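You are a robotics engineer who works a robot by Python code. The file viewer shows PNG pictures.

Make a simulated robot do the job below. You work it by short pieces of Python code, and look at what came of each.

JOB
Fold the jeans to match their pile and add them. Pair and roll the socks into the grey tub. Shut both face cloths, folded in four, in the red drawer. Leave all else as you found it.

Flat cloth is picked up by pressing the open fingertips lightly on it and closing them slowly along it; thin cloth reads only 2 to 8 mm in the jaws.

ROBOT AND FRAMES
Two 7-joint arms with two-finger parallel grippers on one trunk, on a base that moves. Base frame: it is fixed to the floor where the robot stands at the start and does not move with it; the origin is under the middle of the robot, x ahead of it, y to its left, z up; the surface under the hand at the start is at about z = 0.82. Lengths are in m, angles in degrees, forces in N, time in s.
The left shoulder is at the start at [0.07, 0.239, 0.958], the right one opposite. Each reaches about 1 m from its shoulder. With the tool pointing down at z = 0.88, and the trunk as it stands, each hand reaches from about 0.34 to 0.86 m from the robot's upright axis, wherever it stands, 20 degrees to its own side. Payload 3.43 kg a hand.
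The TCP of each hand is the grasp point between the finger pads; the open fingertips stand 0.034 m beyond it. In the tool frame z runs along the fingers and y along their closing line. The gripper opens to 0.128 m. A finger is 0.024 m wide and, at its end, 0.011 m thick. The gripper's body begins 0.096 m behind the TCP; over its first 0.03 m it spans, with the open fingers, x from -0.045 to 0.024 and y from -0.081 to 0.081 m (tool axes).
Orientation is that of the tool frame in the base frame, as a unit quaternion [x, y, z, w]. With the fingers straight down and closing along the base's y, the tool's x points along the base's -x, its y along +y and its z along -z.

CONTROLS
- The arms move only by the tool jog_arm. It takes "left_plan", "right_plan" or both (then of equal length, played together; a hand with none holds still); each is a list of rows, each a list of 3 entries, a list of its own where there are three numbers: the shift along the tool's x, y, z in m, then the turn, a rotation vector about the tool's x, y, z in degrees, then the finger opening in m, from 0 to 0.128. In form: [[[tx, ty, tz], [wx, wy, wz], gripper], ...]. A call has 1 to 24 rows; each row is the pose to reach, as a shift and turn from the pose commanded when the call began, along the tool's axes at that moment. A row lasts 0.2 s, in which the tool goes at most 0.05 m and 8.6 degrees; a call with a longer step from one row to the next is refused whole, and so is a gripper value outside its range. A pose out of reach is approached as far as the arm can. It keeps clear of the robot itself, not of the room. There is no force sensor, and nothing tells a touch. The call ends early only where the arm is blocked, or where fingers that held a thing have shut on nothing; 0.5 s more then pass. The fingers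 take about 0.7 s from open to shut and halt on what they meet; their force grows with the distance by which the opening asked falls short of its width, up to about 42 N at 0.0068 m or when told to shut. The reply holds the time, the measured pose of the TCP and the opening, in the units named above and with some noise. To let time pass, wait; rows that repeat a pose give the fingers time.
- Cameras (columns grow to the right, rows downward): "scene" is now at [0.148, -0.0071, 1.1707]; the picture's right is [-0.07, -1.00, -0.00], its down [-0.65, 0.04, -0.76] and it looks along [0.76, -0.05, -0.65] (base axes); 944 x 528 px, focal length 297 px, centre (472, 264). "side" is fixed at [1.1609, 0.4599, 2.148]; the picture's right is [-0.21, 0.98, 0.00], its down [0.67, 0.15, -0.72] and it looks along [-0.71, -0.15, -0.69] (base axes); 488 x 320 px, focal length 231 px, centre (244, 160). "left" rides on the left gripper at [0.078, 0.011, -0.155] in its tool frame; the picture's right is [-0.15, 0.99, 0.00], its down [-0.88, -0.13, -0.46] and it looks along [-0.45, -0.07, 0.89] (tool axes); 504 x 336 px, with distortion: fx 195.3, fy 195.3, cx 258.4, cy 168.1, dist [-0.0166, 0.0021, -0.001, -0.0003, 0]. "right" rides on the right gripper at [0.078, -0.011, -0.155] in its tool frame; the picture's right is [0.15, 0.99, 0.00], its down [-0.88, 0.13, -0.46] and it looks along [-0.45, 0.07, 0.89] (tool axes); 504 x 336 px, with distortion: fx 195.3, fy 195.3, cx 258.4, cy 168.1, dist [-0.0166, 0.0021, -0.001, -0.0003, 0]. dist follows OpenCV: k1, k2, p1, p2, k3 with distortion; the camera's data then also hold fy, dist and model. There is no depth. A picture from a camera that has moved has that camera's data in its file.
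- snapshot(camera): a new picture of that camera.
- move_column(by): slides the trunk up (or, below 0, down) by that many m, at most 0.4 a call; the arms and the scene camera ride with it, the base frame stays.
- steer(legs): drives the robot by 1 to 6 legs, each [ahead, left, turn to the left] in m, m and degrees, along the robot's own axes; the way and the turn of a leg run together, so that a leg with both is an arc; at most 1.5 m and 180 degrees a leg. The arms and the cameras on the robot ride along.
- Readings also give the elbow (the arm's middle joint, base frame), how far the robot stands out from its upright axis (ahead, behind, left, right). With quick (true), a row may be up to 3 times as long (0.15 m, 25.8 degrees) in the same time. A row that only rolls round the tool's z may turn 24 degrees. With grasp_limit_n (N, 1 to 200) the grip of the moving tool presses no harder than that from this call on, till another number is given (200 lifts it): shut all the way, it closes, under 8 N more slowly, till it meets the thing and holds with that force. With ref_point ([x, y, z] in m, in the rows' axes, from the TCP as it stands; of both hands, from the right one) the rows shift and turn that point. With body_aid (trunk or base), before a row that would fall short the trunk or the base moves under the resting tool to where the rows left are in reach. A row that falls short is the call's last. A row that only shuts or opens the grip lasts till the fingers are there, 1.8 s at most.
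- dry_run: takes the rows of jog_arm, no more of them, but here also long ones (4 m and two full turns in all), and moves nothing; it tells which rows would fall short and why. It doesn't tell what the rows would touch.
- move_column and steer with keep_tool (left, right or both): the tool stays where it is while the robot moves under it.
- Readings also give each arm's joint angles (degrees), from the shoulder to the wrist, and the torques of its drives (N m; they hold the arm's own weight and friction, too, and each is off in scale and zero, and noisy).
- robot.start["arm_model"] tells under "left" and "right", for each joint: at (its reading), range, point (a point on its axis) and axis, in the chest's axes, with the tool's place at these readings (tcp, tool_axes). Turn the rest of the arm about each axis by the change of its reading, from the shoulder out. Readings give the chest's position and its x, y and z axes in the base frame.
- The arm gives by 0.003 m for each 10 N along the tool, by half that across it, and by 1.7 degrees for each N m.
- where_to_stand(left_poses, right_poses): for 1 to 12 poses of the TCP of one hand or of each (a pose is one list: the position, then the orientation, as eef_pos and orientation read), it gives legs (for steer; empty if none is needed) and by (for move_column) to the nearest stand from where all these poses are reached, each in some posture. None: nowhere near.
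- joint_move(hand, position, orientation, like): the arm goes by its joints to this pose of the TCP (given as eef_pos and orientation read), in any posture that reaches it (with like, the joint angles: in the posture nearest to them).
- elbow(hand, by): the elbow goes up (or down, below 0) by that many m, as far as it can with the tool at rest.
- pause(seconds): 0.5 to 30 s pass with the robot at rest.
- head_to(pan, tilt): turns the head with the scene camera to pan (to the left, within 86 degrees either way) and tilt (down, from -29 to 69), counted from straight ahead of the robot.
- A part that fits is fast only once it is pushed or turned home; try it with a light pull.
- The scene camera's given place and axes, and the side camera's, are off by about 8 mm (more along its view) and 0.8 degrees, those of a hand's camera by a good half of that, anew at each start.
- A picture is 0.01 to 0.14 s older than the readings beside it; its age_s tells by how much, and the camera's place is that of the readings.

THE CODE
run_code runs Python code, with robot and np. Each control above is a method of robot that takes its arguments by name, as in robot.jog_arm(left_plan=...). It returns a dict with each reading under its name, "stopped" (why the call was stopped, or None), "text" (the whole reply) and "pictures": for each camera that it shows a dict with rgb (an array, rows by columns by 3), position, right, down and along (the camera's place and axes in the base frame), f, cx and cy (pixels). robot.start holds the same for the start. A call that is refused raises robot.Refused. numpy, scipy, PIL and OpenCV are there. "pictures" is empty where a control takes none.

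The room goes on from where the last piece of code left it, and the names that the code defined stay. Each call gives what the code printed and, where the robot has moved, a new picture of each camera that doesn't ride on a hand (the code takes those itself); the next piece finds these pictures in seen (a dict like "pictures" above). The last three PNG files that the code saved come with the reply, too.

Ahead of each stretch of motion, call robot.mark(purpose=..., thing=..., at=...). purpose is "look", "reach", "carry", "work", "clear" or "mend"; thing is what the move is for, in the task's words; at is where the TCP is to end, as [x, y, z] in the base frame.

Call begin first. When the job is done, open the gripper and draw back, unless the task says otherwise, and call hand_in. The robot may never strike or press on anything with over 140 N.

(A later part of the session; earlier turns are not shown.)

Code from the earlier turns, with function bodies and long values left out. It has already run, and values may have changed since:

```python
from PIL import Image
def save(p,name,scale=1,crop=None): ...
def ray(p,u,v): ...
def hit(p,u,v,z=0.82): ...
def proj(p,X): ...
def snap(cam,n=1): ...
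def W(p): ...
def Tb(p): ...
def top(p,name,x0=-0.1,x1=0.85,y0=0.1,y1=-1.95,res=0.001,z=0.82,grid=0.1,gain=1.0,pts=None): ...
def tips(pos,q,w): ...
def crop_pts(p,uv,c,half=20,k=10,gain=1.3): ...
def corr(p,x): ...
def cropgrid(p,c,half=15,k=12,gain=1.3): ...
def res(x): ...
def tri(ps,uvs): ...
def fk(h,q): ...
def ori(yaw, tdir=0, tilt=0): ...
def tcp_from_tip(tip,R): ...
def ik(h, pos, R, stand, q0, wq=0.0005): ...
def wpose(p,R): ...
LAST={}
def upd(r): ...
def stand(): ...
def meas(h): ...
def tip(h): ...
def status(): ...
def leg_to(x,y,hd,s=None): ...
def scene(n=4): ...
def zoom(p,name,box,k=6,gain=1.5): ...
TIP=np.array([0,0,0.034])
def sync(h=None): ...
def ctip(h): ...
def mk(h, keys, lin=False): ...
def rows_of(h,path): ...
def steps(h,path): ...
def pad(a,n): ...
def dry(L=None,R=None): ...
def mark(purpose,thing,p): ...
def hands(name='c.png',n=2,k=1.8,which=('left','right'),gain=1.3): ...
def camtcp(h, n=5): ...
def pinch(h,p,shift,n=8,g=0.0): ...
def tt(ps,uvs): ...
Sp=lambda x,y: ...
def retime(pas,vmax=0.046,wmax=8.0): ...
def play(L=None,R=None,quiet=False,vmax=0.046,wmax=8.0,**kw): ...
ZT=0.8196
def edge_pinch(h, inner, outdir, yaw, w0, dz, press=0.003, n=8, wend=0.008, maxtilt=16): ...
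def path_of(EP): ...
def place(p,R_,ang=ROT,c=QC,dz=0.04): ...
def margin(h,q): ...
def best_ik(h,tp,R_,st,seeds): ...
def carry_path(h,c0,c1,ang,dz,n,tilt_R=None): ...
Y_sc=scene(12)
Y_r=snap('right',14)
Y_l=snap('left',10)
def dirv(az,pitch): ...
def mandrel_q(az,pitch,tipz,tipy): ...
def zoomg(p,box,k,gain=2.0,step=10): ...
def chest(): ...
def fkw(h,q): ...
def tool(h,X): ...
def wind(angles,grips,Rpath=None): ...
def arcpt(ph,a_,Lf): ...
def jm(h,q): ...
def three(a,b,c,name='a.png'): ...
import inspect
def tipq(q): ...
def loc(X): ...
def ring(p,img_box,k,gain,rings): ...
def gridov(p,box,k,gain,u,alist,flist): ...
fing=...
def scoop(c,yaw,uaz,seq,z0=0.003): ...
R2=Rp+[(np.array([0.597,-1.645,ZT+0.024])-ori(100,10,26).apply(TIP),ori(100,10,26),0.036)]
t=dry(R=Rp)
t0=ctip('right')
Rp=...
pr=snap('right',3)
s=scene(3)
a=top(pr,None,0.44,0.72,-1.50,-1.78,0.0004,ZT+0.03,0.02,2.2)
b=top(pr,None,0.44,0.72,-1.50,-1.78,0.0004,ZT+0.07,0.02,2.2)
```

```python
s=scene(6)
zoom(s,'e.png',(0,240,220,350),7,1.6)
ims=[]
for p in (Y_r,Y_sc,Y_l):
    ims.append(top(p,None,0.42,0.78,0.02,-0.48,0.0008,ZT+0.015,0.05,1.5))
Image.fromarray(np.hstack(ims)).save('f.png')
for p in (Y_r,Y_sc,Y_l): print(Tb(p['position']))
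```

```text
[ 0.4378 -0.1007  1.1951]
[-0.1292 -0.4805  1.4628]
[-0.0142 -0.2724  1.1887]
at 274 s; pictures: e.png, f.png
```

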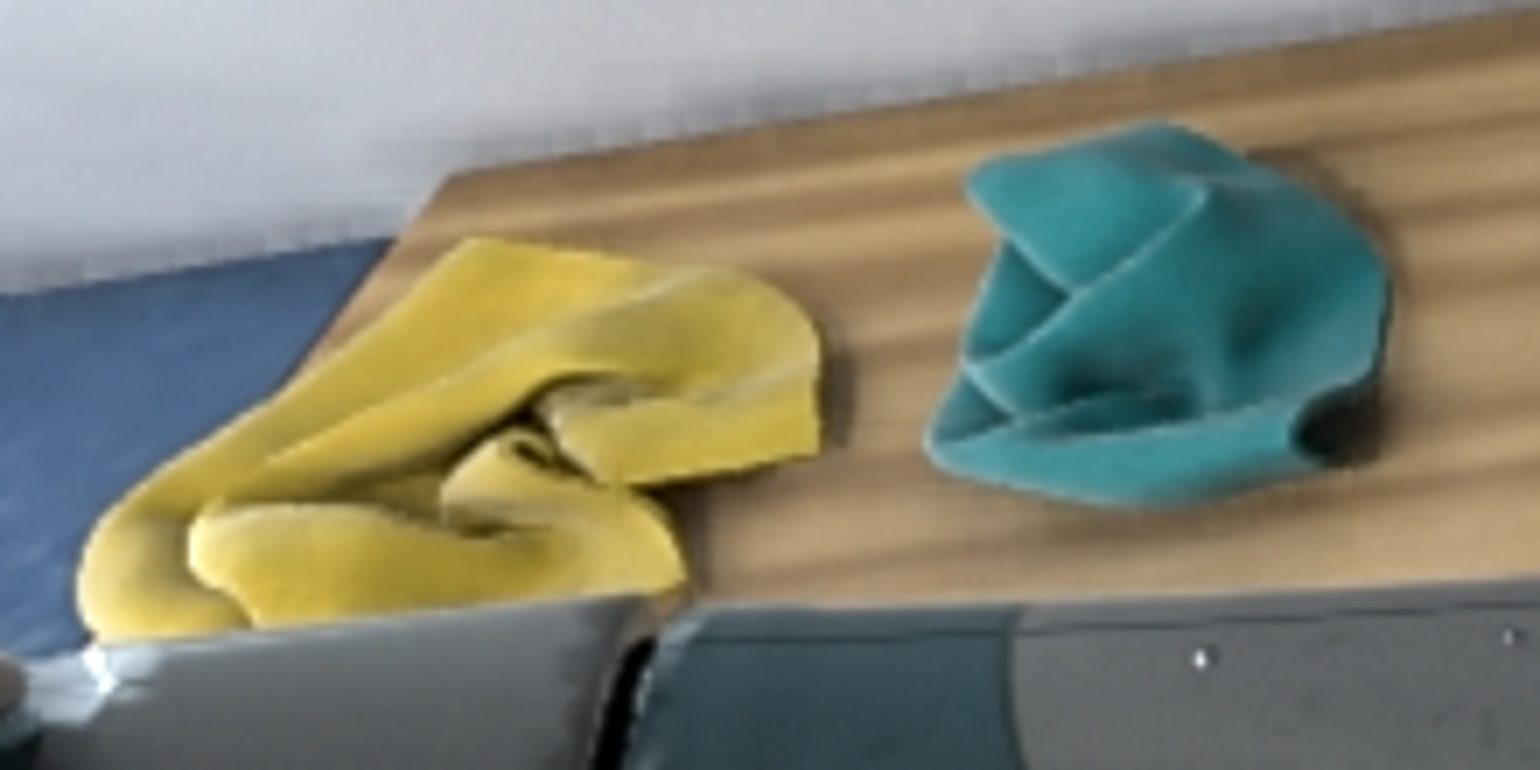

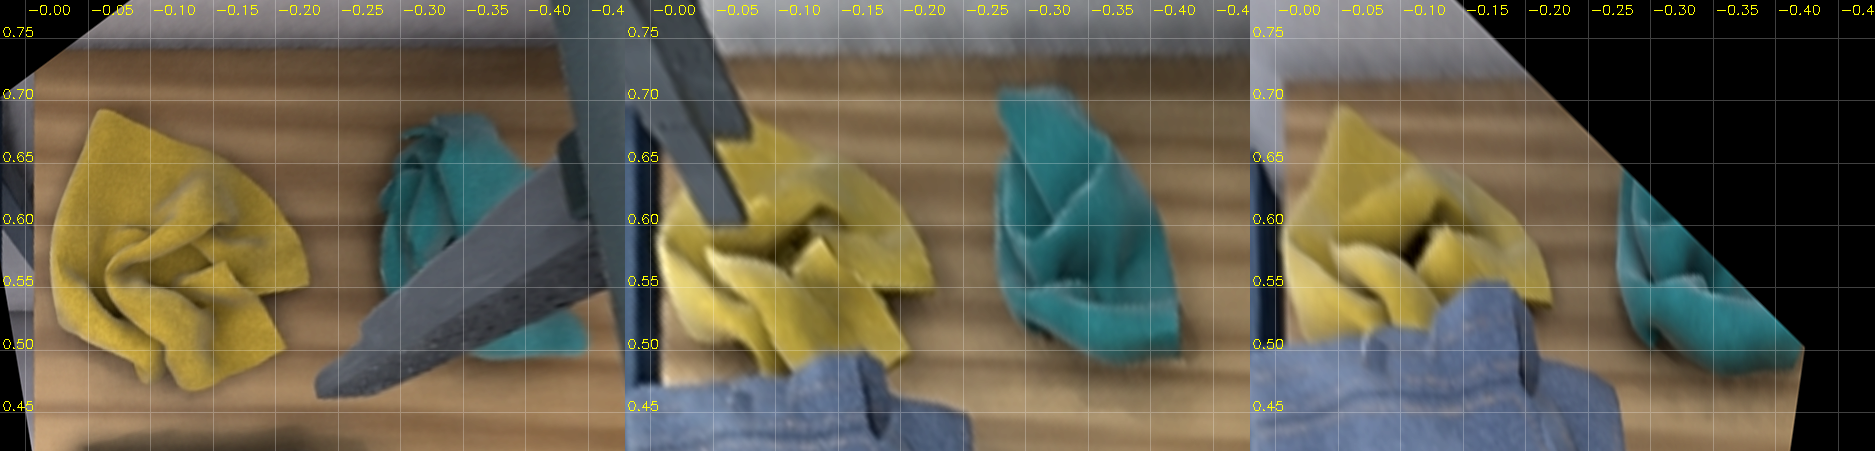

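```python
ST=[-0.185,-0.68,0,1.30]
for tp,R_ in[([0.50,-0.33,1.03],ori(180)),([0.6,-0.33,0.83],ori(180)),([0.66,-0.30,0.83],ori(90,0,10)),([0.55,-0.225,0.83],ori(90)),([0.50,-0.20,0.83],ori(140)),([0.25,-0.5,0.83],ori(90)),([0.25,-0.75,0.83],ori(90)),([0.5,-0.75,0.83],ori(90)),([0.45,-0.55,1.15],ori(90))]:
    q,e,ea,el=ik('left',np.array(tp)-R_.apply(TIP),R_,ST,np.array([85,26,-100,90,85,-75,0.])); print(tp,q.round(0),round(e,4),round(ea,1),el.round(2))
for tp,R_ in[([0.25,-0.75,0.83],ori(90)),([0.25,-1.0,0.83],ori(90)),([0.5,-1.0,0.83],ori(90)),([0.5,-0.55,0.83],ori(90))]:
    q,e,ea,el=ik('right',np.array(tp)-R_.apply(TIP),R_,ST,np.array([85,26,-100,90,-85,75,0.])); print(tp,q.round(0),round(e,4),round(ea,1),el.round(2))
print(robot.snapshot(camera='scene')['pictures']['scene']['position'], Tb(LAST['chest position']), LAST.keys())
```

```text
[0.5, -0.33, 1.03] [ 94.  45. -98.  80.  94. -86.  35.] 0.0 0.0 [ 0.21 -0.16  1.32]
[0.6, -0.33, 0.83] [ 75.  22. -95.  31.  92. -73.   9.] 0.0 0.0 [ 0.28 -0.31  1.2 ]
[0.66, -0.3, 0.83] [ 73.  15. -82.  10.  84. -64. -95.] 0.0025 0.8 [ 0.29 -0.36  1.19]
[0.55, -0.225, 0.83] [ 75.  37. -96.  46.  92. -71. -81.] 0.0 0.0 [ 0.23 -0.21  1.21]
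[0.5, -0.2, 0.83] [ 76.  47. -99.  61.  91. -69. -25.] 0.0 0.0 [ 0.19 -0.15  1.22]
[0.25, -0.5, 0.83] [  77.   41. -110.  124.   65.  -73.   -1.] 0.0 0.0 [ 0.21 -0.18  1.21]
[0.25, -0.75, 0.83] [  76.    6. -107.  105.   71.  -77.   13.] 0.0 0.0 [ 0.3  -0.43  1.19]
[0.5, -0.75, 0.83] [  76.   -4. -100.   50.   85.  -74.  -34.] 0.0 0.0 [ 0.29 -0.5   1.19]
[0.45, -0.55, 1.15] [102.  28. -90.  90. 101. -95. -28.] 0.0 0.0 [ 0.27 -0.27  1.38]
[0.25, -0.75, 0.83] [  77.   25. -109.  119. -113.   75.    9.] 0.0 0.0 [ 0.27 -1.07  1.2 ]
[0.25, -1.0, 0.83] [  79.   60. -113.  123. -114.   67.  -21.] 0.0 0.0 [ 0.11 -1.27  1.24]
[0.5, -1.0, 0.83] [  80.   38. -105.   73.  -92.   67.  -54.] 0.0 0.0 [ 0.23 -1.16  1.23]
[0.5, -0.55, 0.83] [  75.  -14. -101.   36.  -92.   74.  -38.] 0.0 0.0 [ 0.27 -0.78  1.19]
[ 0.3827 -0.6796  1.5333] [-0.1824 -1.049   1.3384] dict_keys(['stopped', 'time', 'left_eef_pos', 'left_orientation', 'left_grip_width', 'left_joint angles', 'left_joint torques', 'left_elbow', 'right_eef_pos', 'right_orientation', 'right_grip_width', 'right_joint angles', 'right_joint torques', 'right_elbow', 'trunk travel left (down, up)', 'robot x, y, heading', 'stands out', 'chest position', 'chest axes', 'head pan, tilt', "left joints allow a turn about the tool's z of", "right joints allow a turn about the tool's z of", 'stopped in row 6 (left hand)', 'cut short'])
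at 274 s; pictures: none, as the robot has not moved
```

```python
Rp=mk('right',[(9,[0.36,-1.34,1.02],ori(90),0.06)])
mark('clear','rolled socks',[0.36,-1.34,1.02])
play(R=Rp,quiet=True)
st=stand(); tp=np.array([0.52,-0.75,1.00]); R_=ori(180)
q,e,ea,el=ik('left',tp-R_.apply(TIP),R_,st,np.array([90,40,-98,80,94,-86,35.])); print(q.round(0),e,ea,el)
mark('reach','teal face cloth',[0.52,-0.32,1.0])
ok=jm('left',q)
```

```text
[ 88.  40. -98.  77.  91. -81.  39.] 2.1249245130588664e-08 1.5472719669601544e-05 [ 0.2405 -0.5673  1.3237]
t 280.9 stopped None stand [-0.185 -1.048 -1.3    1.338] head [-12.0, 52.1]
left tip [ 0.5211 -0.7512  0.9975] z [-0.01 -0.   -1.  ] x [-1.    0.    0.01] w 0.016 q [86.7, 40.7, -94.9, 78.7, 89.1, -82.5, 39.4] elbow [ 0.24 -0.56  1.32]
right tip [ 0.3602 -1.3395  1.0198] z [-0. -0. -1.] x [ 0.  1. -0.] w 0.0597 q [89.1, 51.9, -96.1, 113.0, -93.3, 84.0, -29.9] elbow [ 0.16 -1.61  1.33]
at 281 s; pictures: scene, side
```

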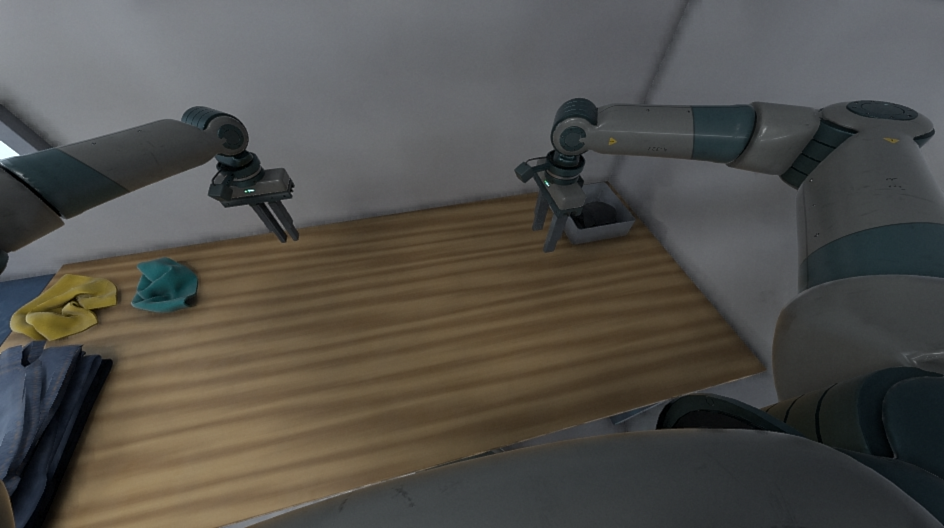

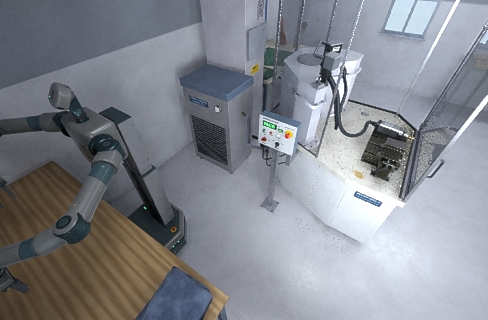

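```python
T_l0=snap('left',3); T_s0=scene(4)
r=upd(robot.steer(legs=[leg_to(-0.19,-0.62,0)])); print(r['stopped']); sync()
r=upd(robot.head_to(pan=5,tilt=52)); status()
T_l1=snap('left',4); T_s1=scene(4)
zoom(T_l1,'e.png',(100,20,420,240),5,1.5)
Image.fromarray(np.hstack([top(p,None,0.46,0.74,-0.22,-0.47,0.0005,ZT+0.02,0.02,1.6) for p in(T_l1,T_s1,T_l0)])).save('f.png')
```

```text
None
t 285.2 stopped None stand [-0.191 -0.618 -0.4    1.338] head [5.0, 52.1]
left tip [ 0.5136 -0.3106  0.9973] z [-0.01 -0.   -1.  ] x [-1.   -0.02  0.01] w 0.016 q [86.7, 40.7, -95.0, 78.6, 89.1, -82.5, 39.4] elbow [ 0.23 -0.13  1.32]
right tip [ 0.3614 -0.9014  1.0199] z [-0. -0. -1.] x [-0.01  1.   -0.  ] w 0.0597 q [89.1, 51.9, -96.1, 113.0, -93.3, 84.0, -29.9] elbow [ 0.16 -1.18  1.33]
at 285 s; pictures: scene, side, e.png, f.png
```

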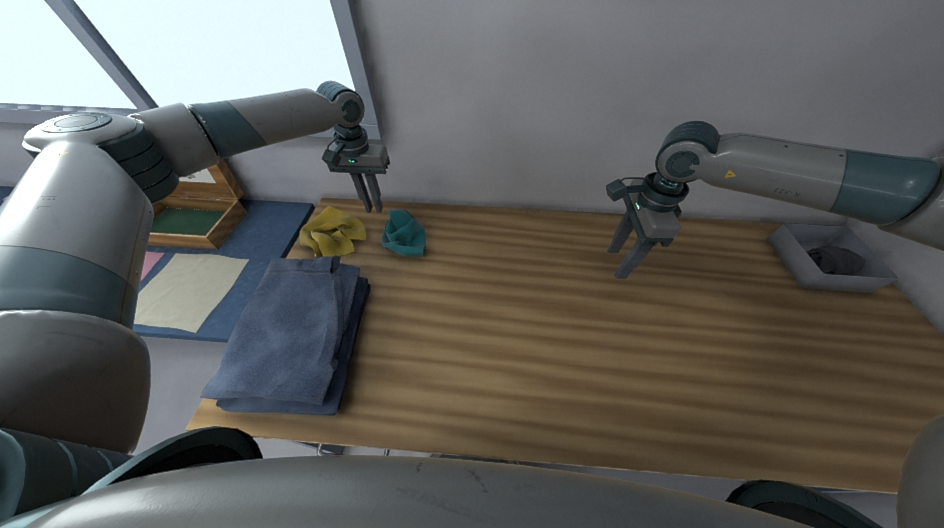

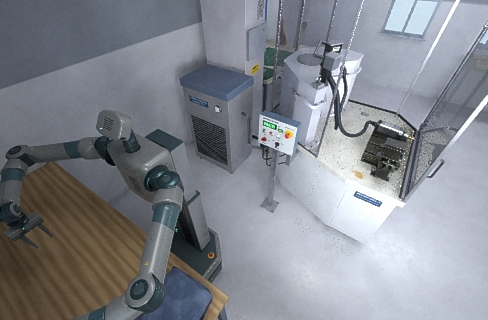

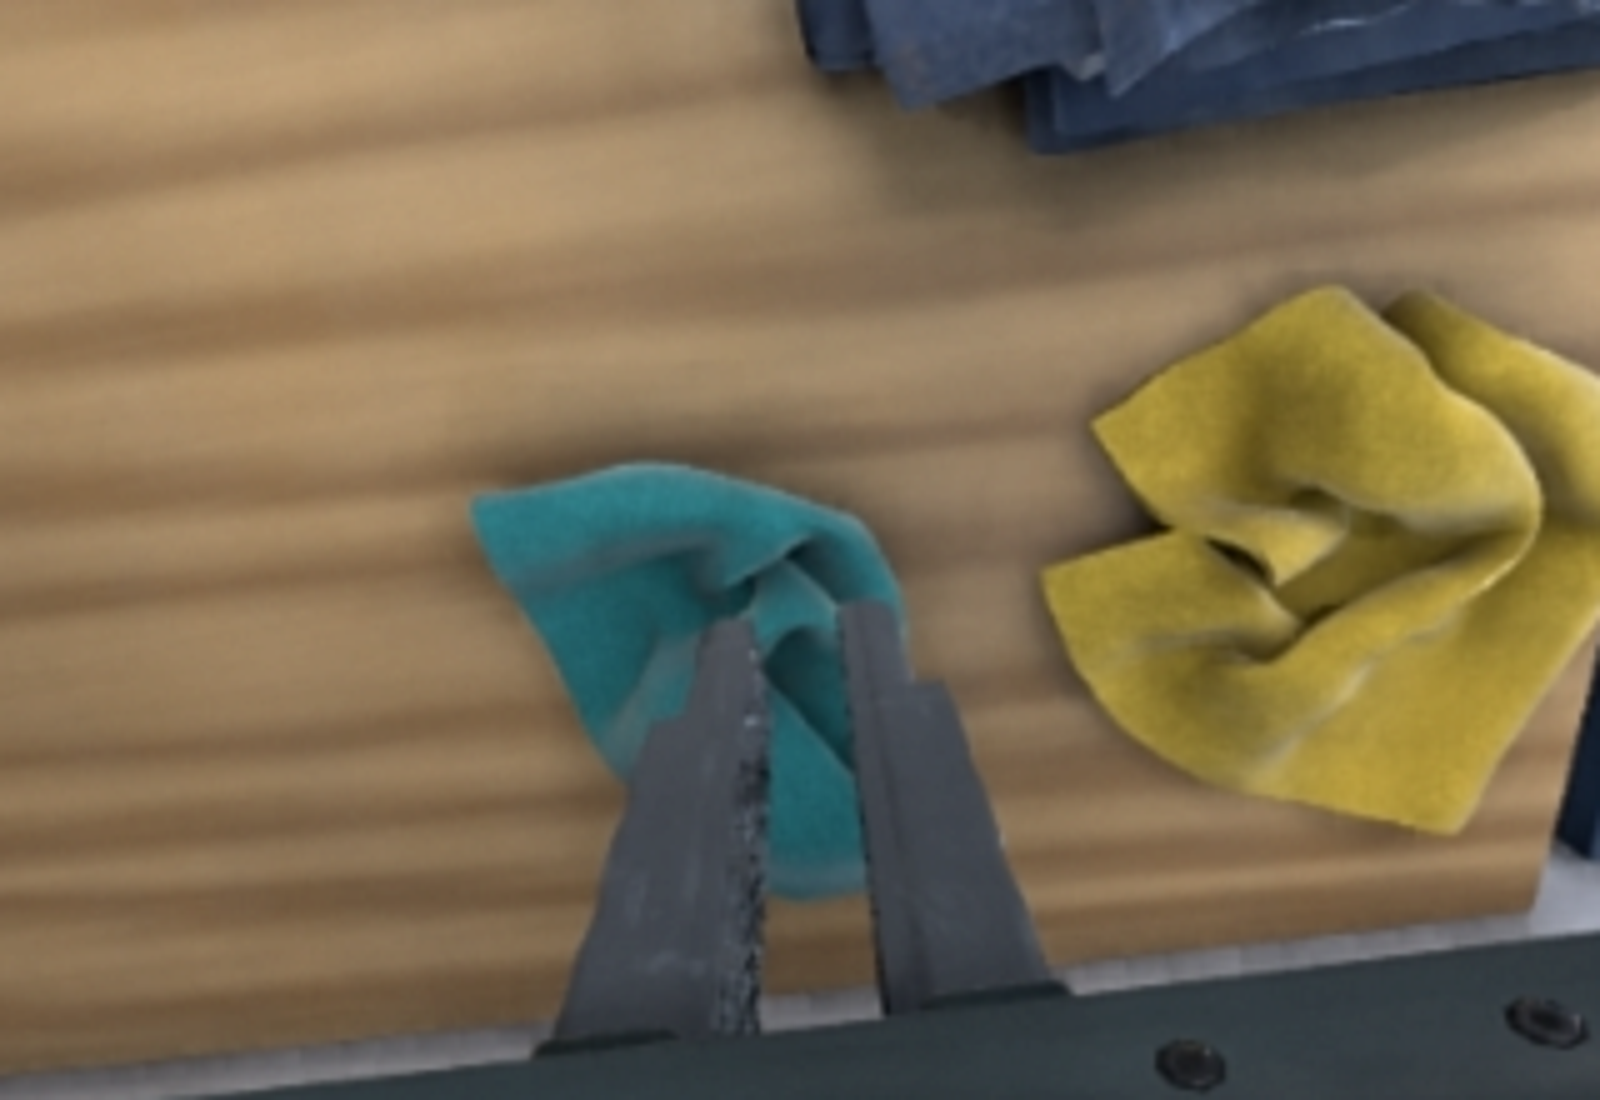

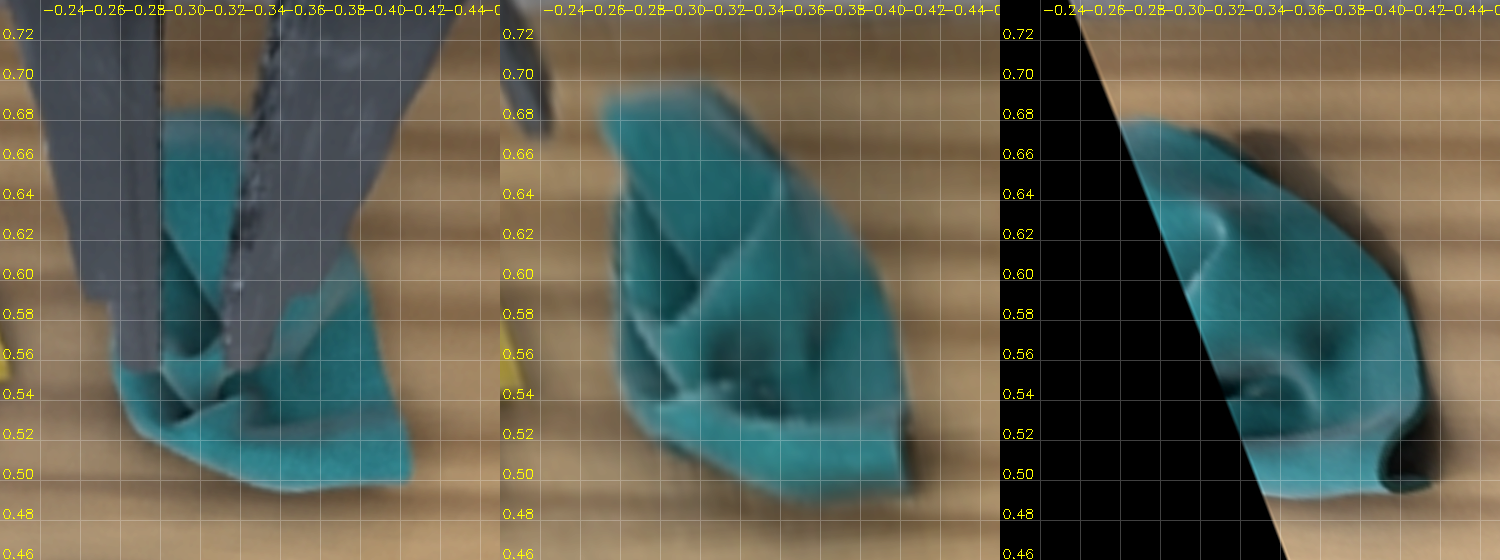

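```python
def crop_at(p,X,half,k,gain):
    uv,_=proj(p,W(np.array([X]))); u,v=uv[0]; b=(int(u-half),int(v-half),int(u+half),int(v+half)); return zoom(p,None,b,k,gain),b
T_r1=snap('right',4)
Xc=[0.57,-0.36,ZT+0.02]
ims=[]
for p,h in((T_l0,45),(T_s0,45),(Y_r,60)):
    im,b=crop_at(p,Xc,h,630/(2*h),1.8); print(b); ims.append(im[:628,:628])
Image.fromarray(np.hstack(ims)).save('e.png'); zoom(T_r1,'f.png',(0,0,504,336),2,1.5)
```

```text
(435, 69, 525, 159)
(123, 243, 213, 333)
(256, 155, 376, 275)
at 285 s; pictures: e.png, f.png
```

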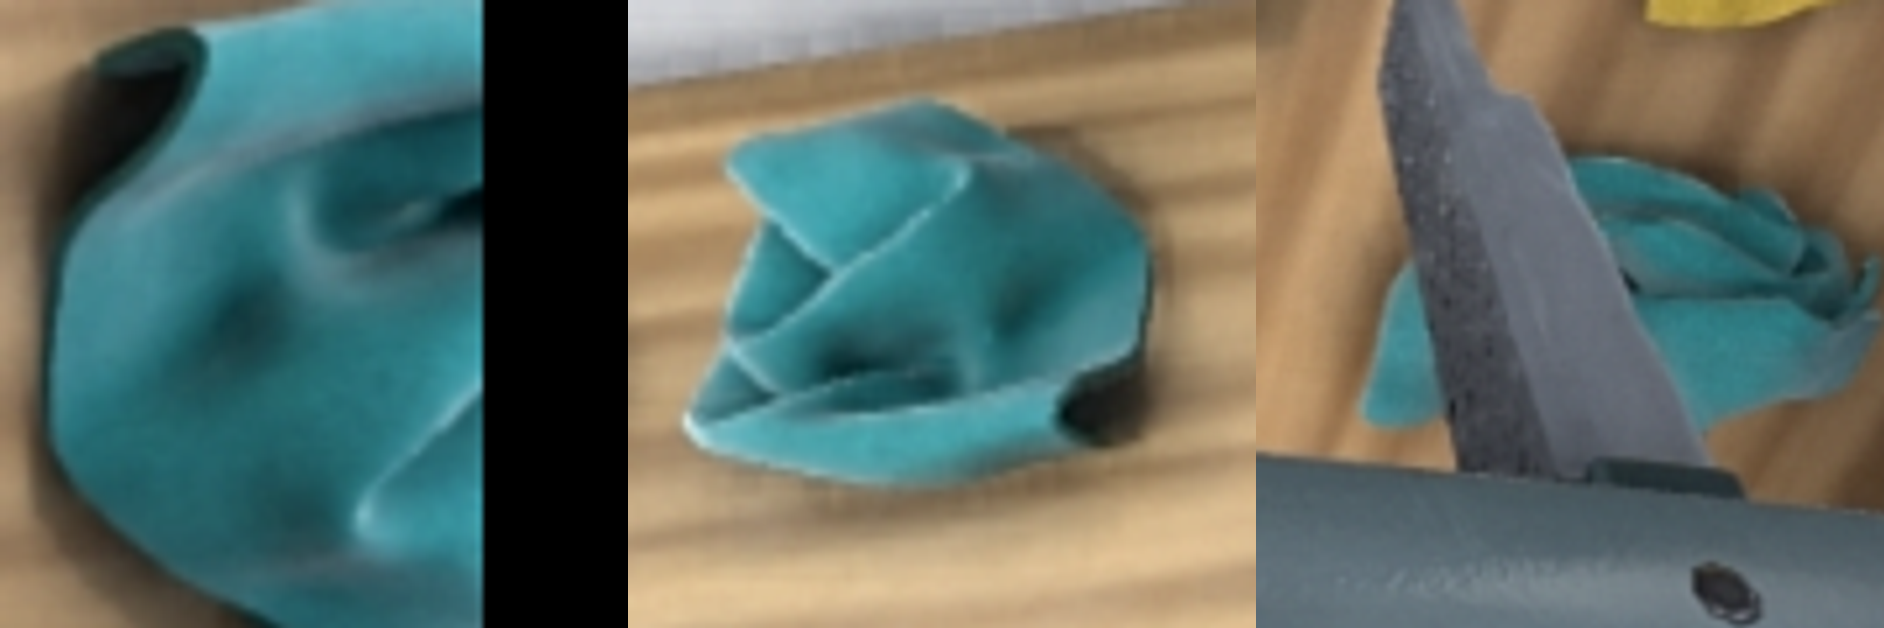

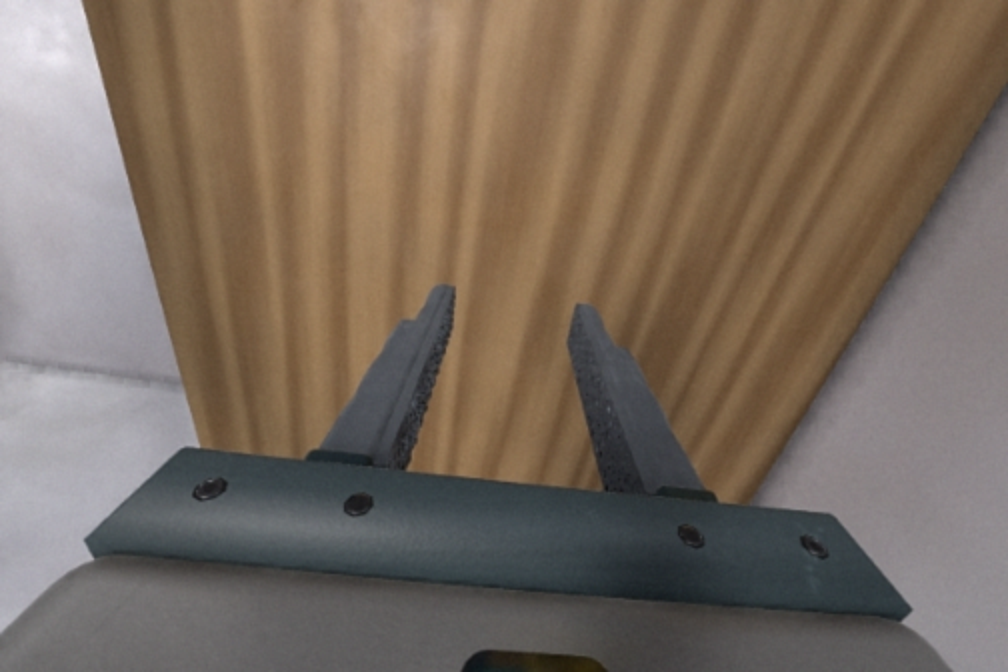

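```python
G=np.array([0.518,-0.388,ZT])
Lp=mk('left',[(11,G+[0,0,0.07],ori(90),0.062)])
t=dry(Lp)
if 'every row' in t:
    mark('reach','teal face cloth',G+[0,0,0.01])
    play(Lp)
    pl=snap('left',3); T_l2=pl
    zoom(pl,'e.png',(100,20,420,240),4,1.6)
    Image.fromarray(np.hstack([top(pl,None,0.46,0.72,-0.24,-0.46,0.0004,ZT+z,0.02,1.6,pts=fing('left',0)) for z in(0.0,0.03)])).save('f.png')
```

```text
left max step [0.012 8.261] rows 11
every row is in reach
t 288.7 stopped None stand [-0.191 -0.618 -0.4    1.338] head [5.0, 52.1]
left tip [ 0.518  -0.3877  0.8895] z [-0.  0. -1.] x [-0.  1.  0.] w 0.062 q [79.1, 31.1, -98.7, 73.1, 84.7, -73.6, -45.9] elbow [ 0.26 -0.19  1.26]
right tip [ 0.3614 -0.9018  1.0197] z [-0. -0. -1.] x [-0.01  1.   -0.  ] w 0.0597 q [89.1, 51.9, -96.1, 113.0, -93.3, 84.0, -29.9] elbow [ 0.16 -1.18  1.33]
left tip-cmd [-0.      0.0003 -0.0001] deg 0.3 tq [27.47, 2.12, 10.61, -0.4, -0.01, -0.07, 0.01]
at 289 s; pictures: scene, side, e.png, f.png
```

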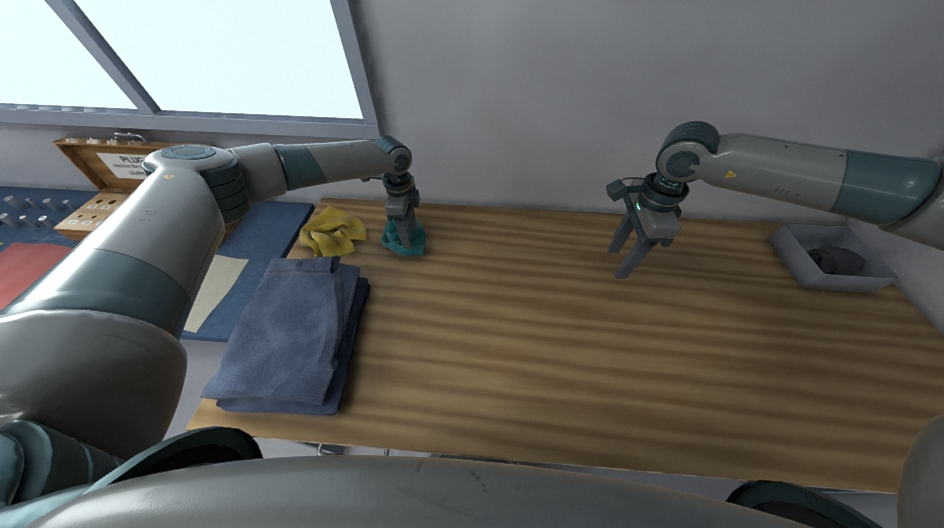

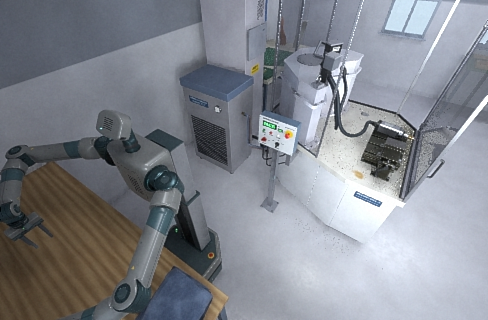

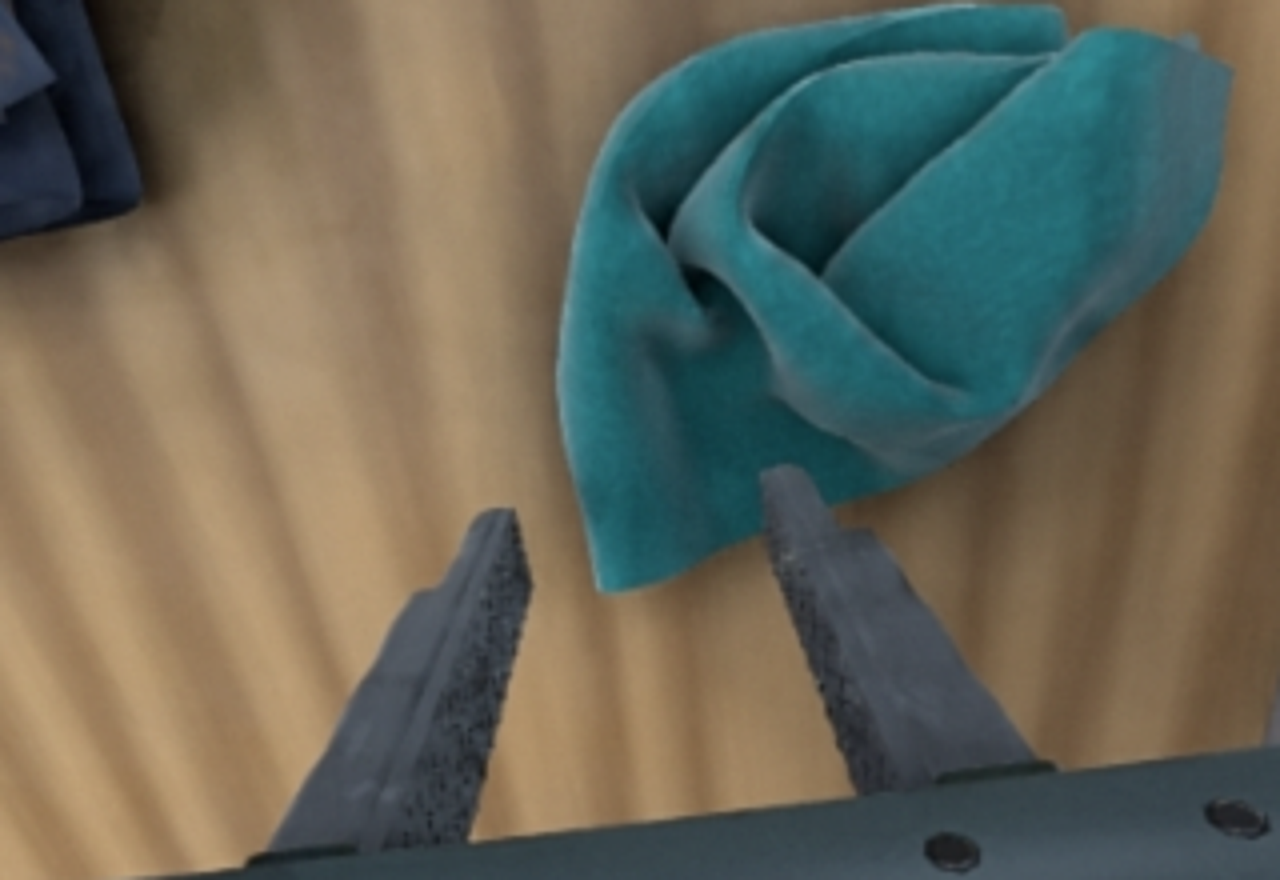

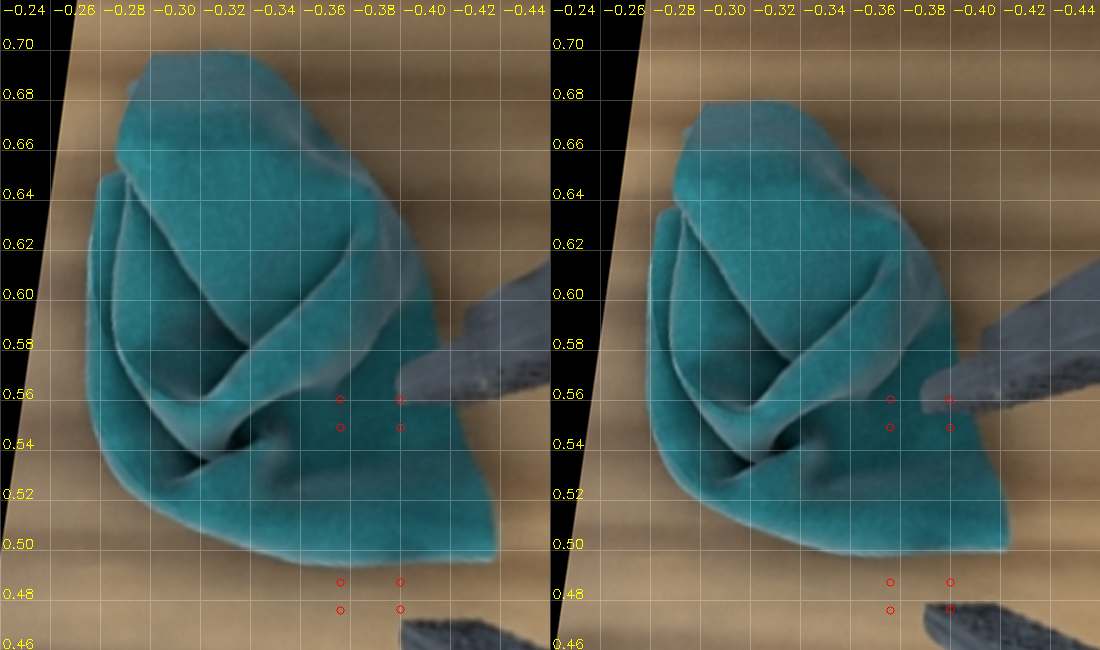

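```python
G=np.array([0.517,-0.396,ZT+0.007])
Lp=mk('left',[(4,G,None,None),(5,G+[0.002,0,0],None,0.0),(1,None,None,0.0)],lin=True)
mark('reach','teal face cloth',G)
play(Lp)
Lp=mk('left',[(5,G+[0.0,-0.04,0.14],None,None),(8,[0.46,-0.58,ZT+0.39],None,None)])
t=dry(Lp)
if 'every row' in t and LAST['left_grip_width']>0.0003:
    mark('carry','teal face cloth',[0.46,-0.58,ZT+0.39])
    play(Lp)
    s=scene(2); ps=hands('e.png',2,1.8,gain=1.4); zoom(s,'f.png',(340,60,600,330),4,1.6)
```

```text
t 292.8 stopped None stand [-0.191 -0.618 -0.4    1.338] head [5.0, 52.1]
left tip [ 0.5198 -0.3954  0.827 ] z [-0.    0.01 -1.  ] x [-0.    1.    0.01] w 0.0051 q [73.6, 27.6, -98.5, 66.5, 82.2, -69.6, -48.0] elbow [ 0.26 -0.21  1.22]
right tip [ 0.3615 -0.9018  1.0197] z [-0. -0. -1.] x [-0.01  1.   -0.  ] w 0.0597 q [89.1, 51.9, -96.1, 113.0, -93.3, 84.0, -29.9] elbow [ 0.16 -1.18  1.33]
left tip-cmd [0.0008 0.0006 0.0004] deg 0.36 tq [27.09, 2.0, 9.02, 0.19, -0.16, 0.08, 0.1]
left max step [0.041 0.   ] rows 13
every row is in reach
t 296.0 stopped None stand [-0.191 -0.618 -0.4    1.337] head [5.0, 52.1]
left tip [ 0.46   -0.5807  1.2103] z [-0.    0.01 -1.  ] x [-0.    1.    0.01] w 0.0051 q [103.1, 16.9, -88.1, 81.6, 101.4, -97.6, -23.8] elbow [ 0.29 -0.29  1.43]
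right tip [ 0.3614 -0.9025  1.0196] z [-0. -0. -1.] x [-0.01  1.   -0.  ] w 0.0597 q [89.1, 51.9, -96.0, 113.0, -93.3, 84.1, -29.9] elbow [ 0.16 -1.18  1.33]
left tip-cmd [-0.     -0.0007  0.0007] deg 0.48 tq [26.53, 1.17, 11.33, -2.16, -0.01, 0.05, 0.02]
at 297 s; pictures: scene, side, e.png, f.png
```

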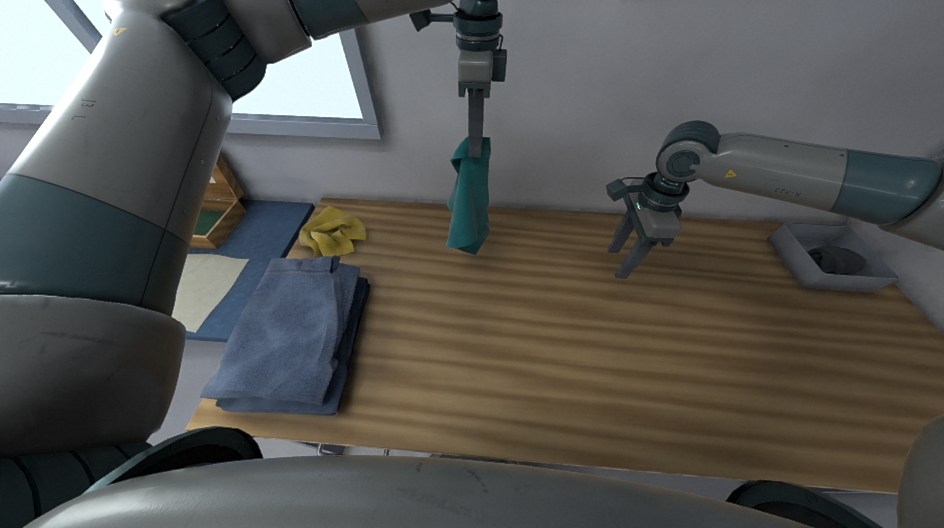

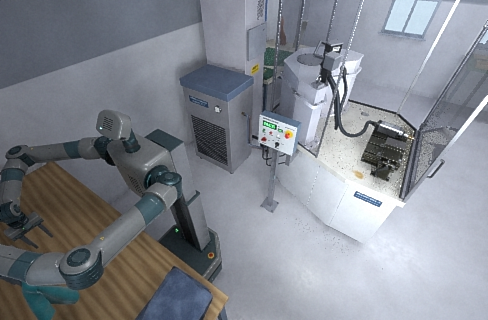

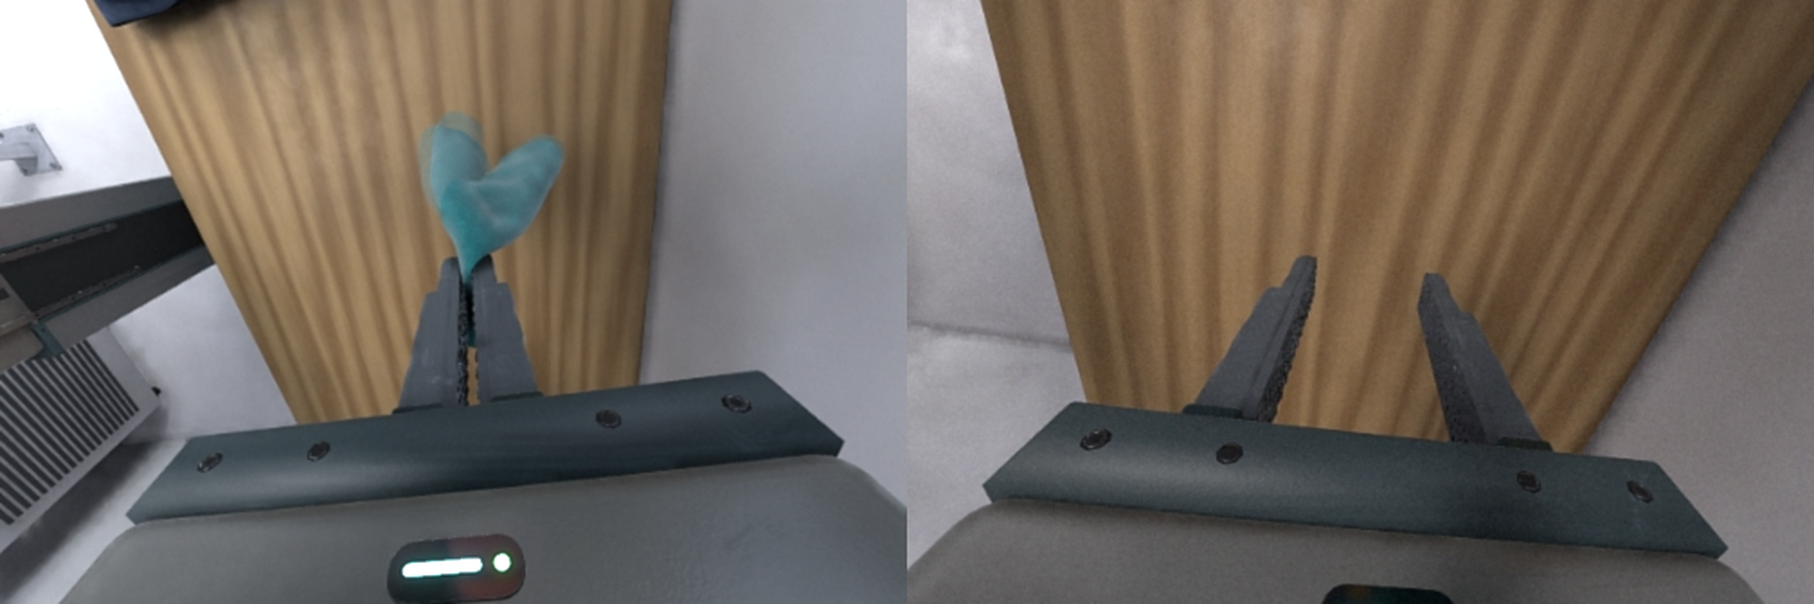

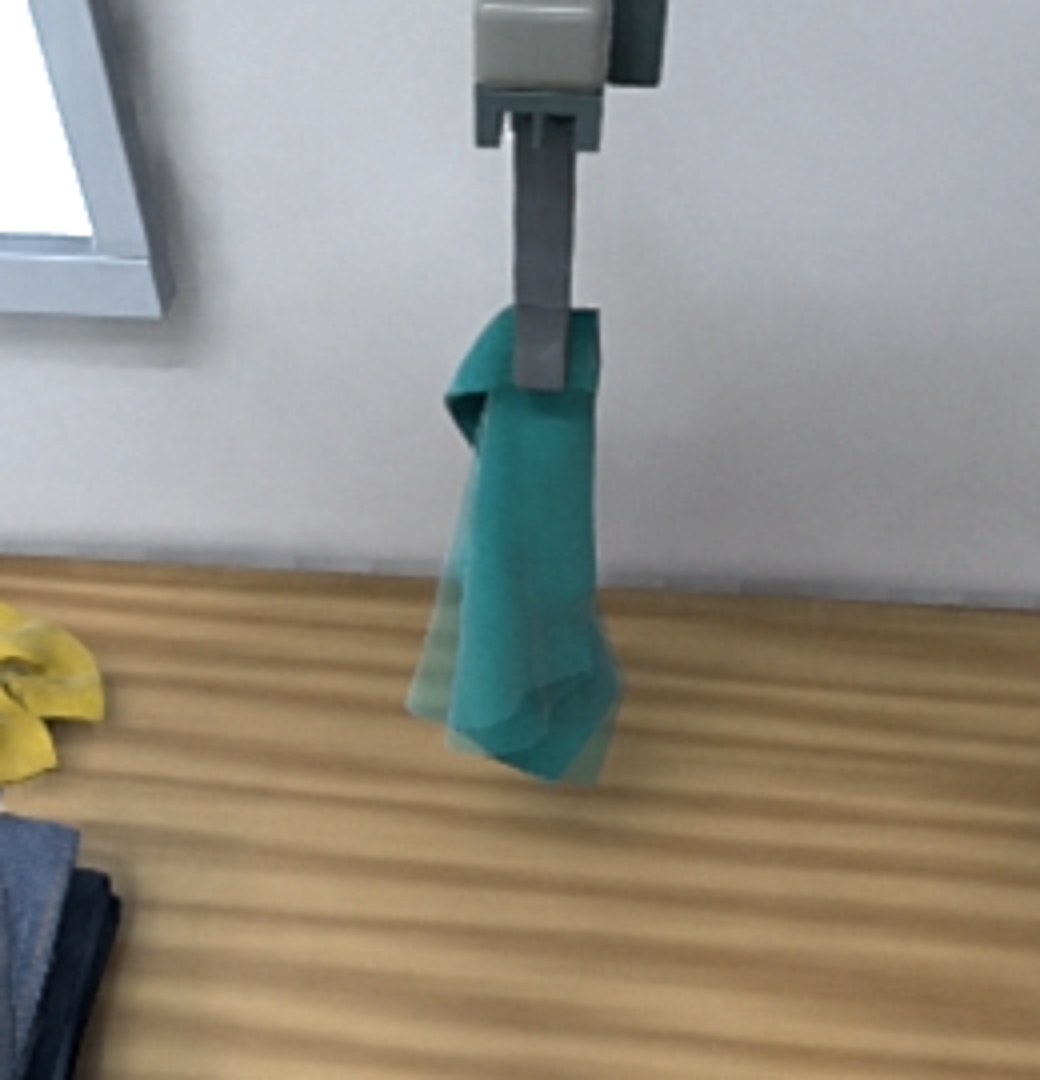

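```python
for i in range(6): s=scene(1)
s=scene(3); pl=snap('left',2); sd=snap('side',4)
a=zoom(s,None,(420,120,520,270),7,2.0); b=zoom(pl,None,(210,40,330,190),7,1.8); c=zoom(sd,None,(0,245,100,320),7,2.0)
im=np.zeros((1050,a.shape[1]+b.shape[1],3),np.uint8); im[:,:700]=a; im[:,700:]=b
Image.fromarray(im).save('e.png'); Image.fromarray(c).save('f.png')
```

```text
at 301 s; pictures: e.png, f.png
```

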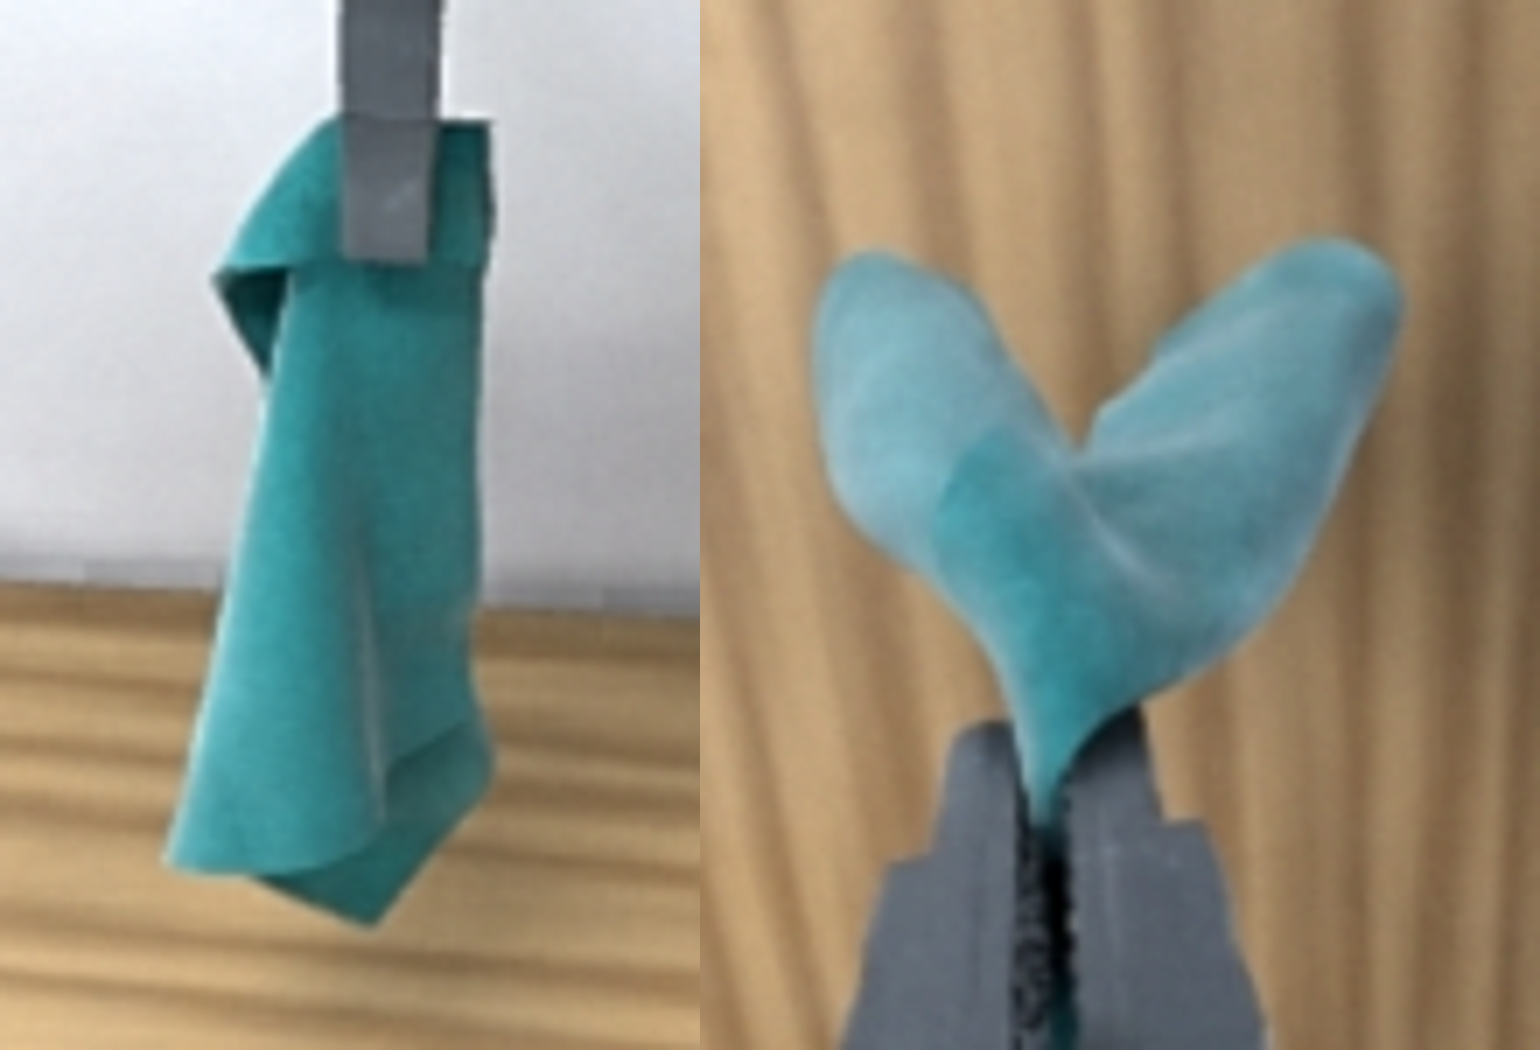

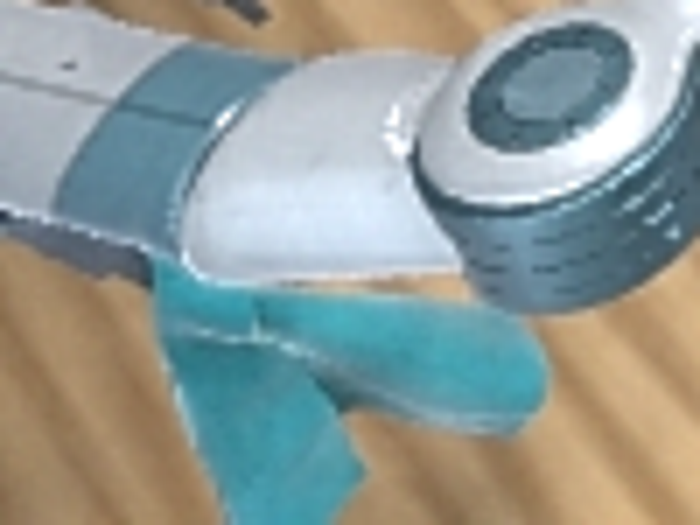

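```python
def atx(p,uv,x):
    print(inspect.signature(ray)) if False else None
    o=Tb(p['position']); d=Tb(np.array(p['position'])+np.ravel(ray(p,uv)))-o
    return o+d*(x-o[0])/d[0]
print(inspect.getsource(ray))
for uv in[(420+470/7,120+715/7),(420+373/7,120+928/7),(420+495/7,120+770/7),(420+488/7,120+265/7),(420+490/7,120+122/7)]:
    print(atx(s,np.array(uv)-0.5,0.46),atx(s,np.array(uv)-0.5,0.50))
```

```text
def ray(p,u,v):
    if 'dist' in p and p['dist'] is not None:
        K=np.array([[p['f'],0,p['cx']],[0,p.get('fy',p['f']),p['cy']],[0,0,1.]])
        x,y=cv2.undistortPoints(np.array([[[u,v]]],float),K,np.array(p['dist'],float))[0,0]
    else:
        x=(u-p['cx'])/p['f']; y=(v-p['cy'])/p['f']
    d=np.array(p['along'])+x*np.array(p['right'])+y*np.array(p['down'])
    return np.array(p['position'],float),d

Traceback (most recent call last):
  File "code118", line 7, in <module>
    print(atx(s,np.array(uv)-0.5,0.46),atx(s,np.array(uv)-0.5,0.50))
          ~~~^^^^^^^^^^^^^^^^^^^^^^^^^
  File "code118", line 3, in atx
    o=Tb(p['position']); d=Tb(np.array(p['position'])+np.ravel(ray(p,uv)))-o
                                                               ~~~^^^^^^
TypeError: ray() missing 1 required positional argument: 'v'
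at 301 s; pictures: none, as the robot has not moved
```

```python
def atp(p,uv,val,ax=0):
    o,d=ray(p,*uv); o2=Tb(o); d2=Tb(o+d)-o2
    return o2+d2*(val-o2[ax])/d2[ax]
for uv in[(420+470/7,120+715/7),(420+373/7,120+928/7),(420+495/7,120+770/7),(420+488/7,120+265/7),(420+490/7,120+122/7)]:
    print(atp(s,np.array(uv)-0.5,0.46),atp(s,np.array(uv)-0.5,0.50))
RH=ori(90,90,65)
Rp=mk('right',[(10,[0.47,-0.72,1.03],RH,0.06)])
t=dry(R=Rp)
```

```text
[ 0.46   -0.6103  1.0288] [ 0.5    -0.6105  0.9903]
[ 0.46   -0.5777  0.9112] [ 0.5    -0.5754  0.8637]
[ 0.46   -0.6205  1.0026] [ 0.5    -0.6214  0.962 ]
[ 0.46   -0.6073  1.2028] [ 0.5    -0.6072  1.1775]
[ 0.46   -0.6056  1.2449] [ 0.5    -0.6054  1.2229]
right max step [0.02 6.51] rows 10
every row is in reach
at 301 s; pictures: scene, side
```

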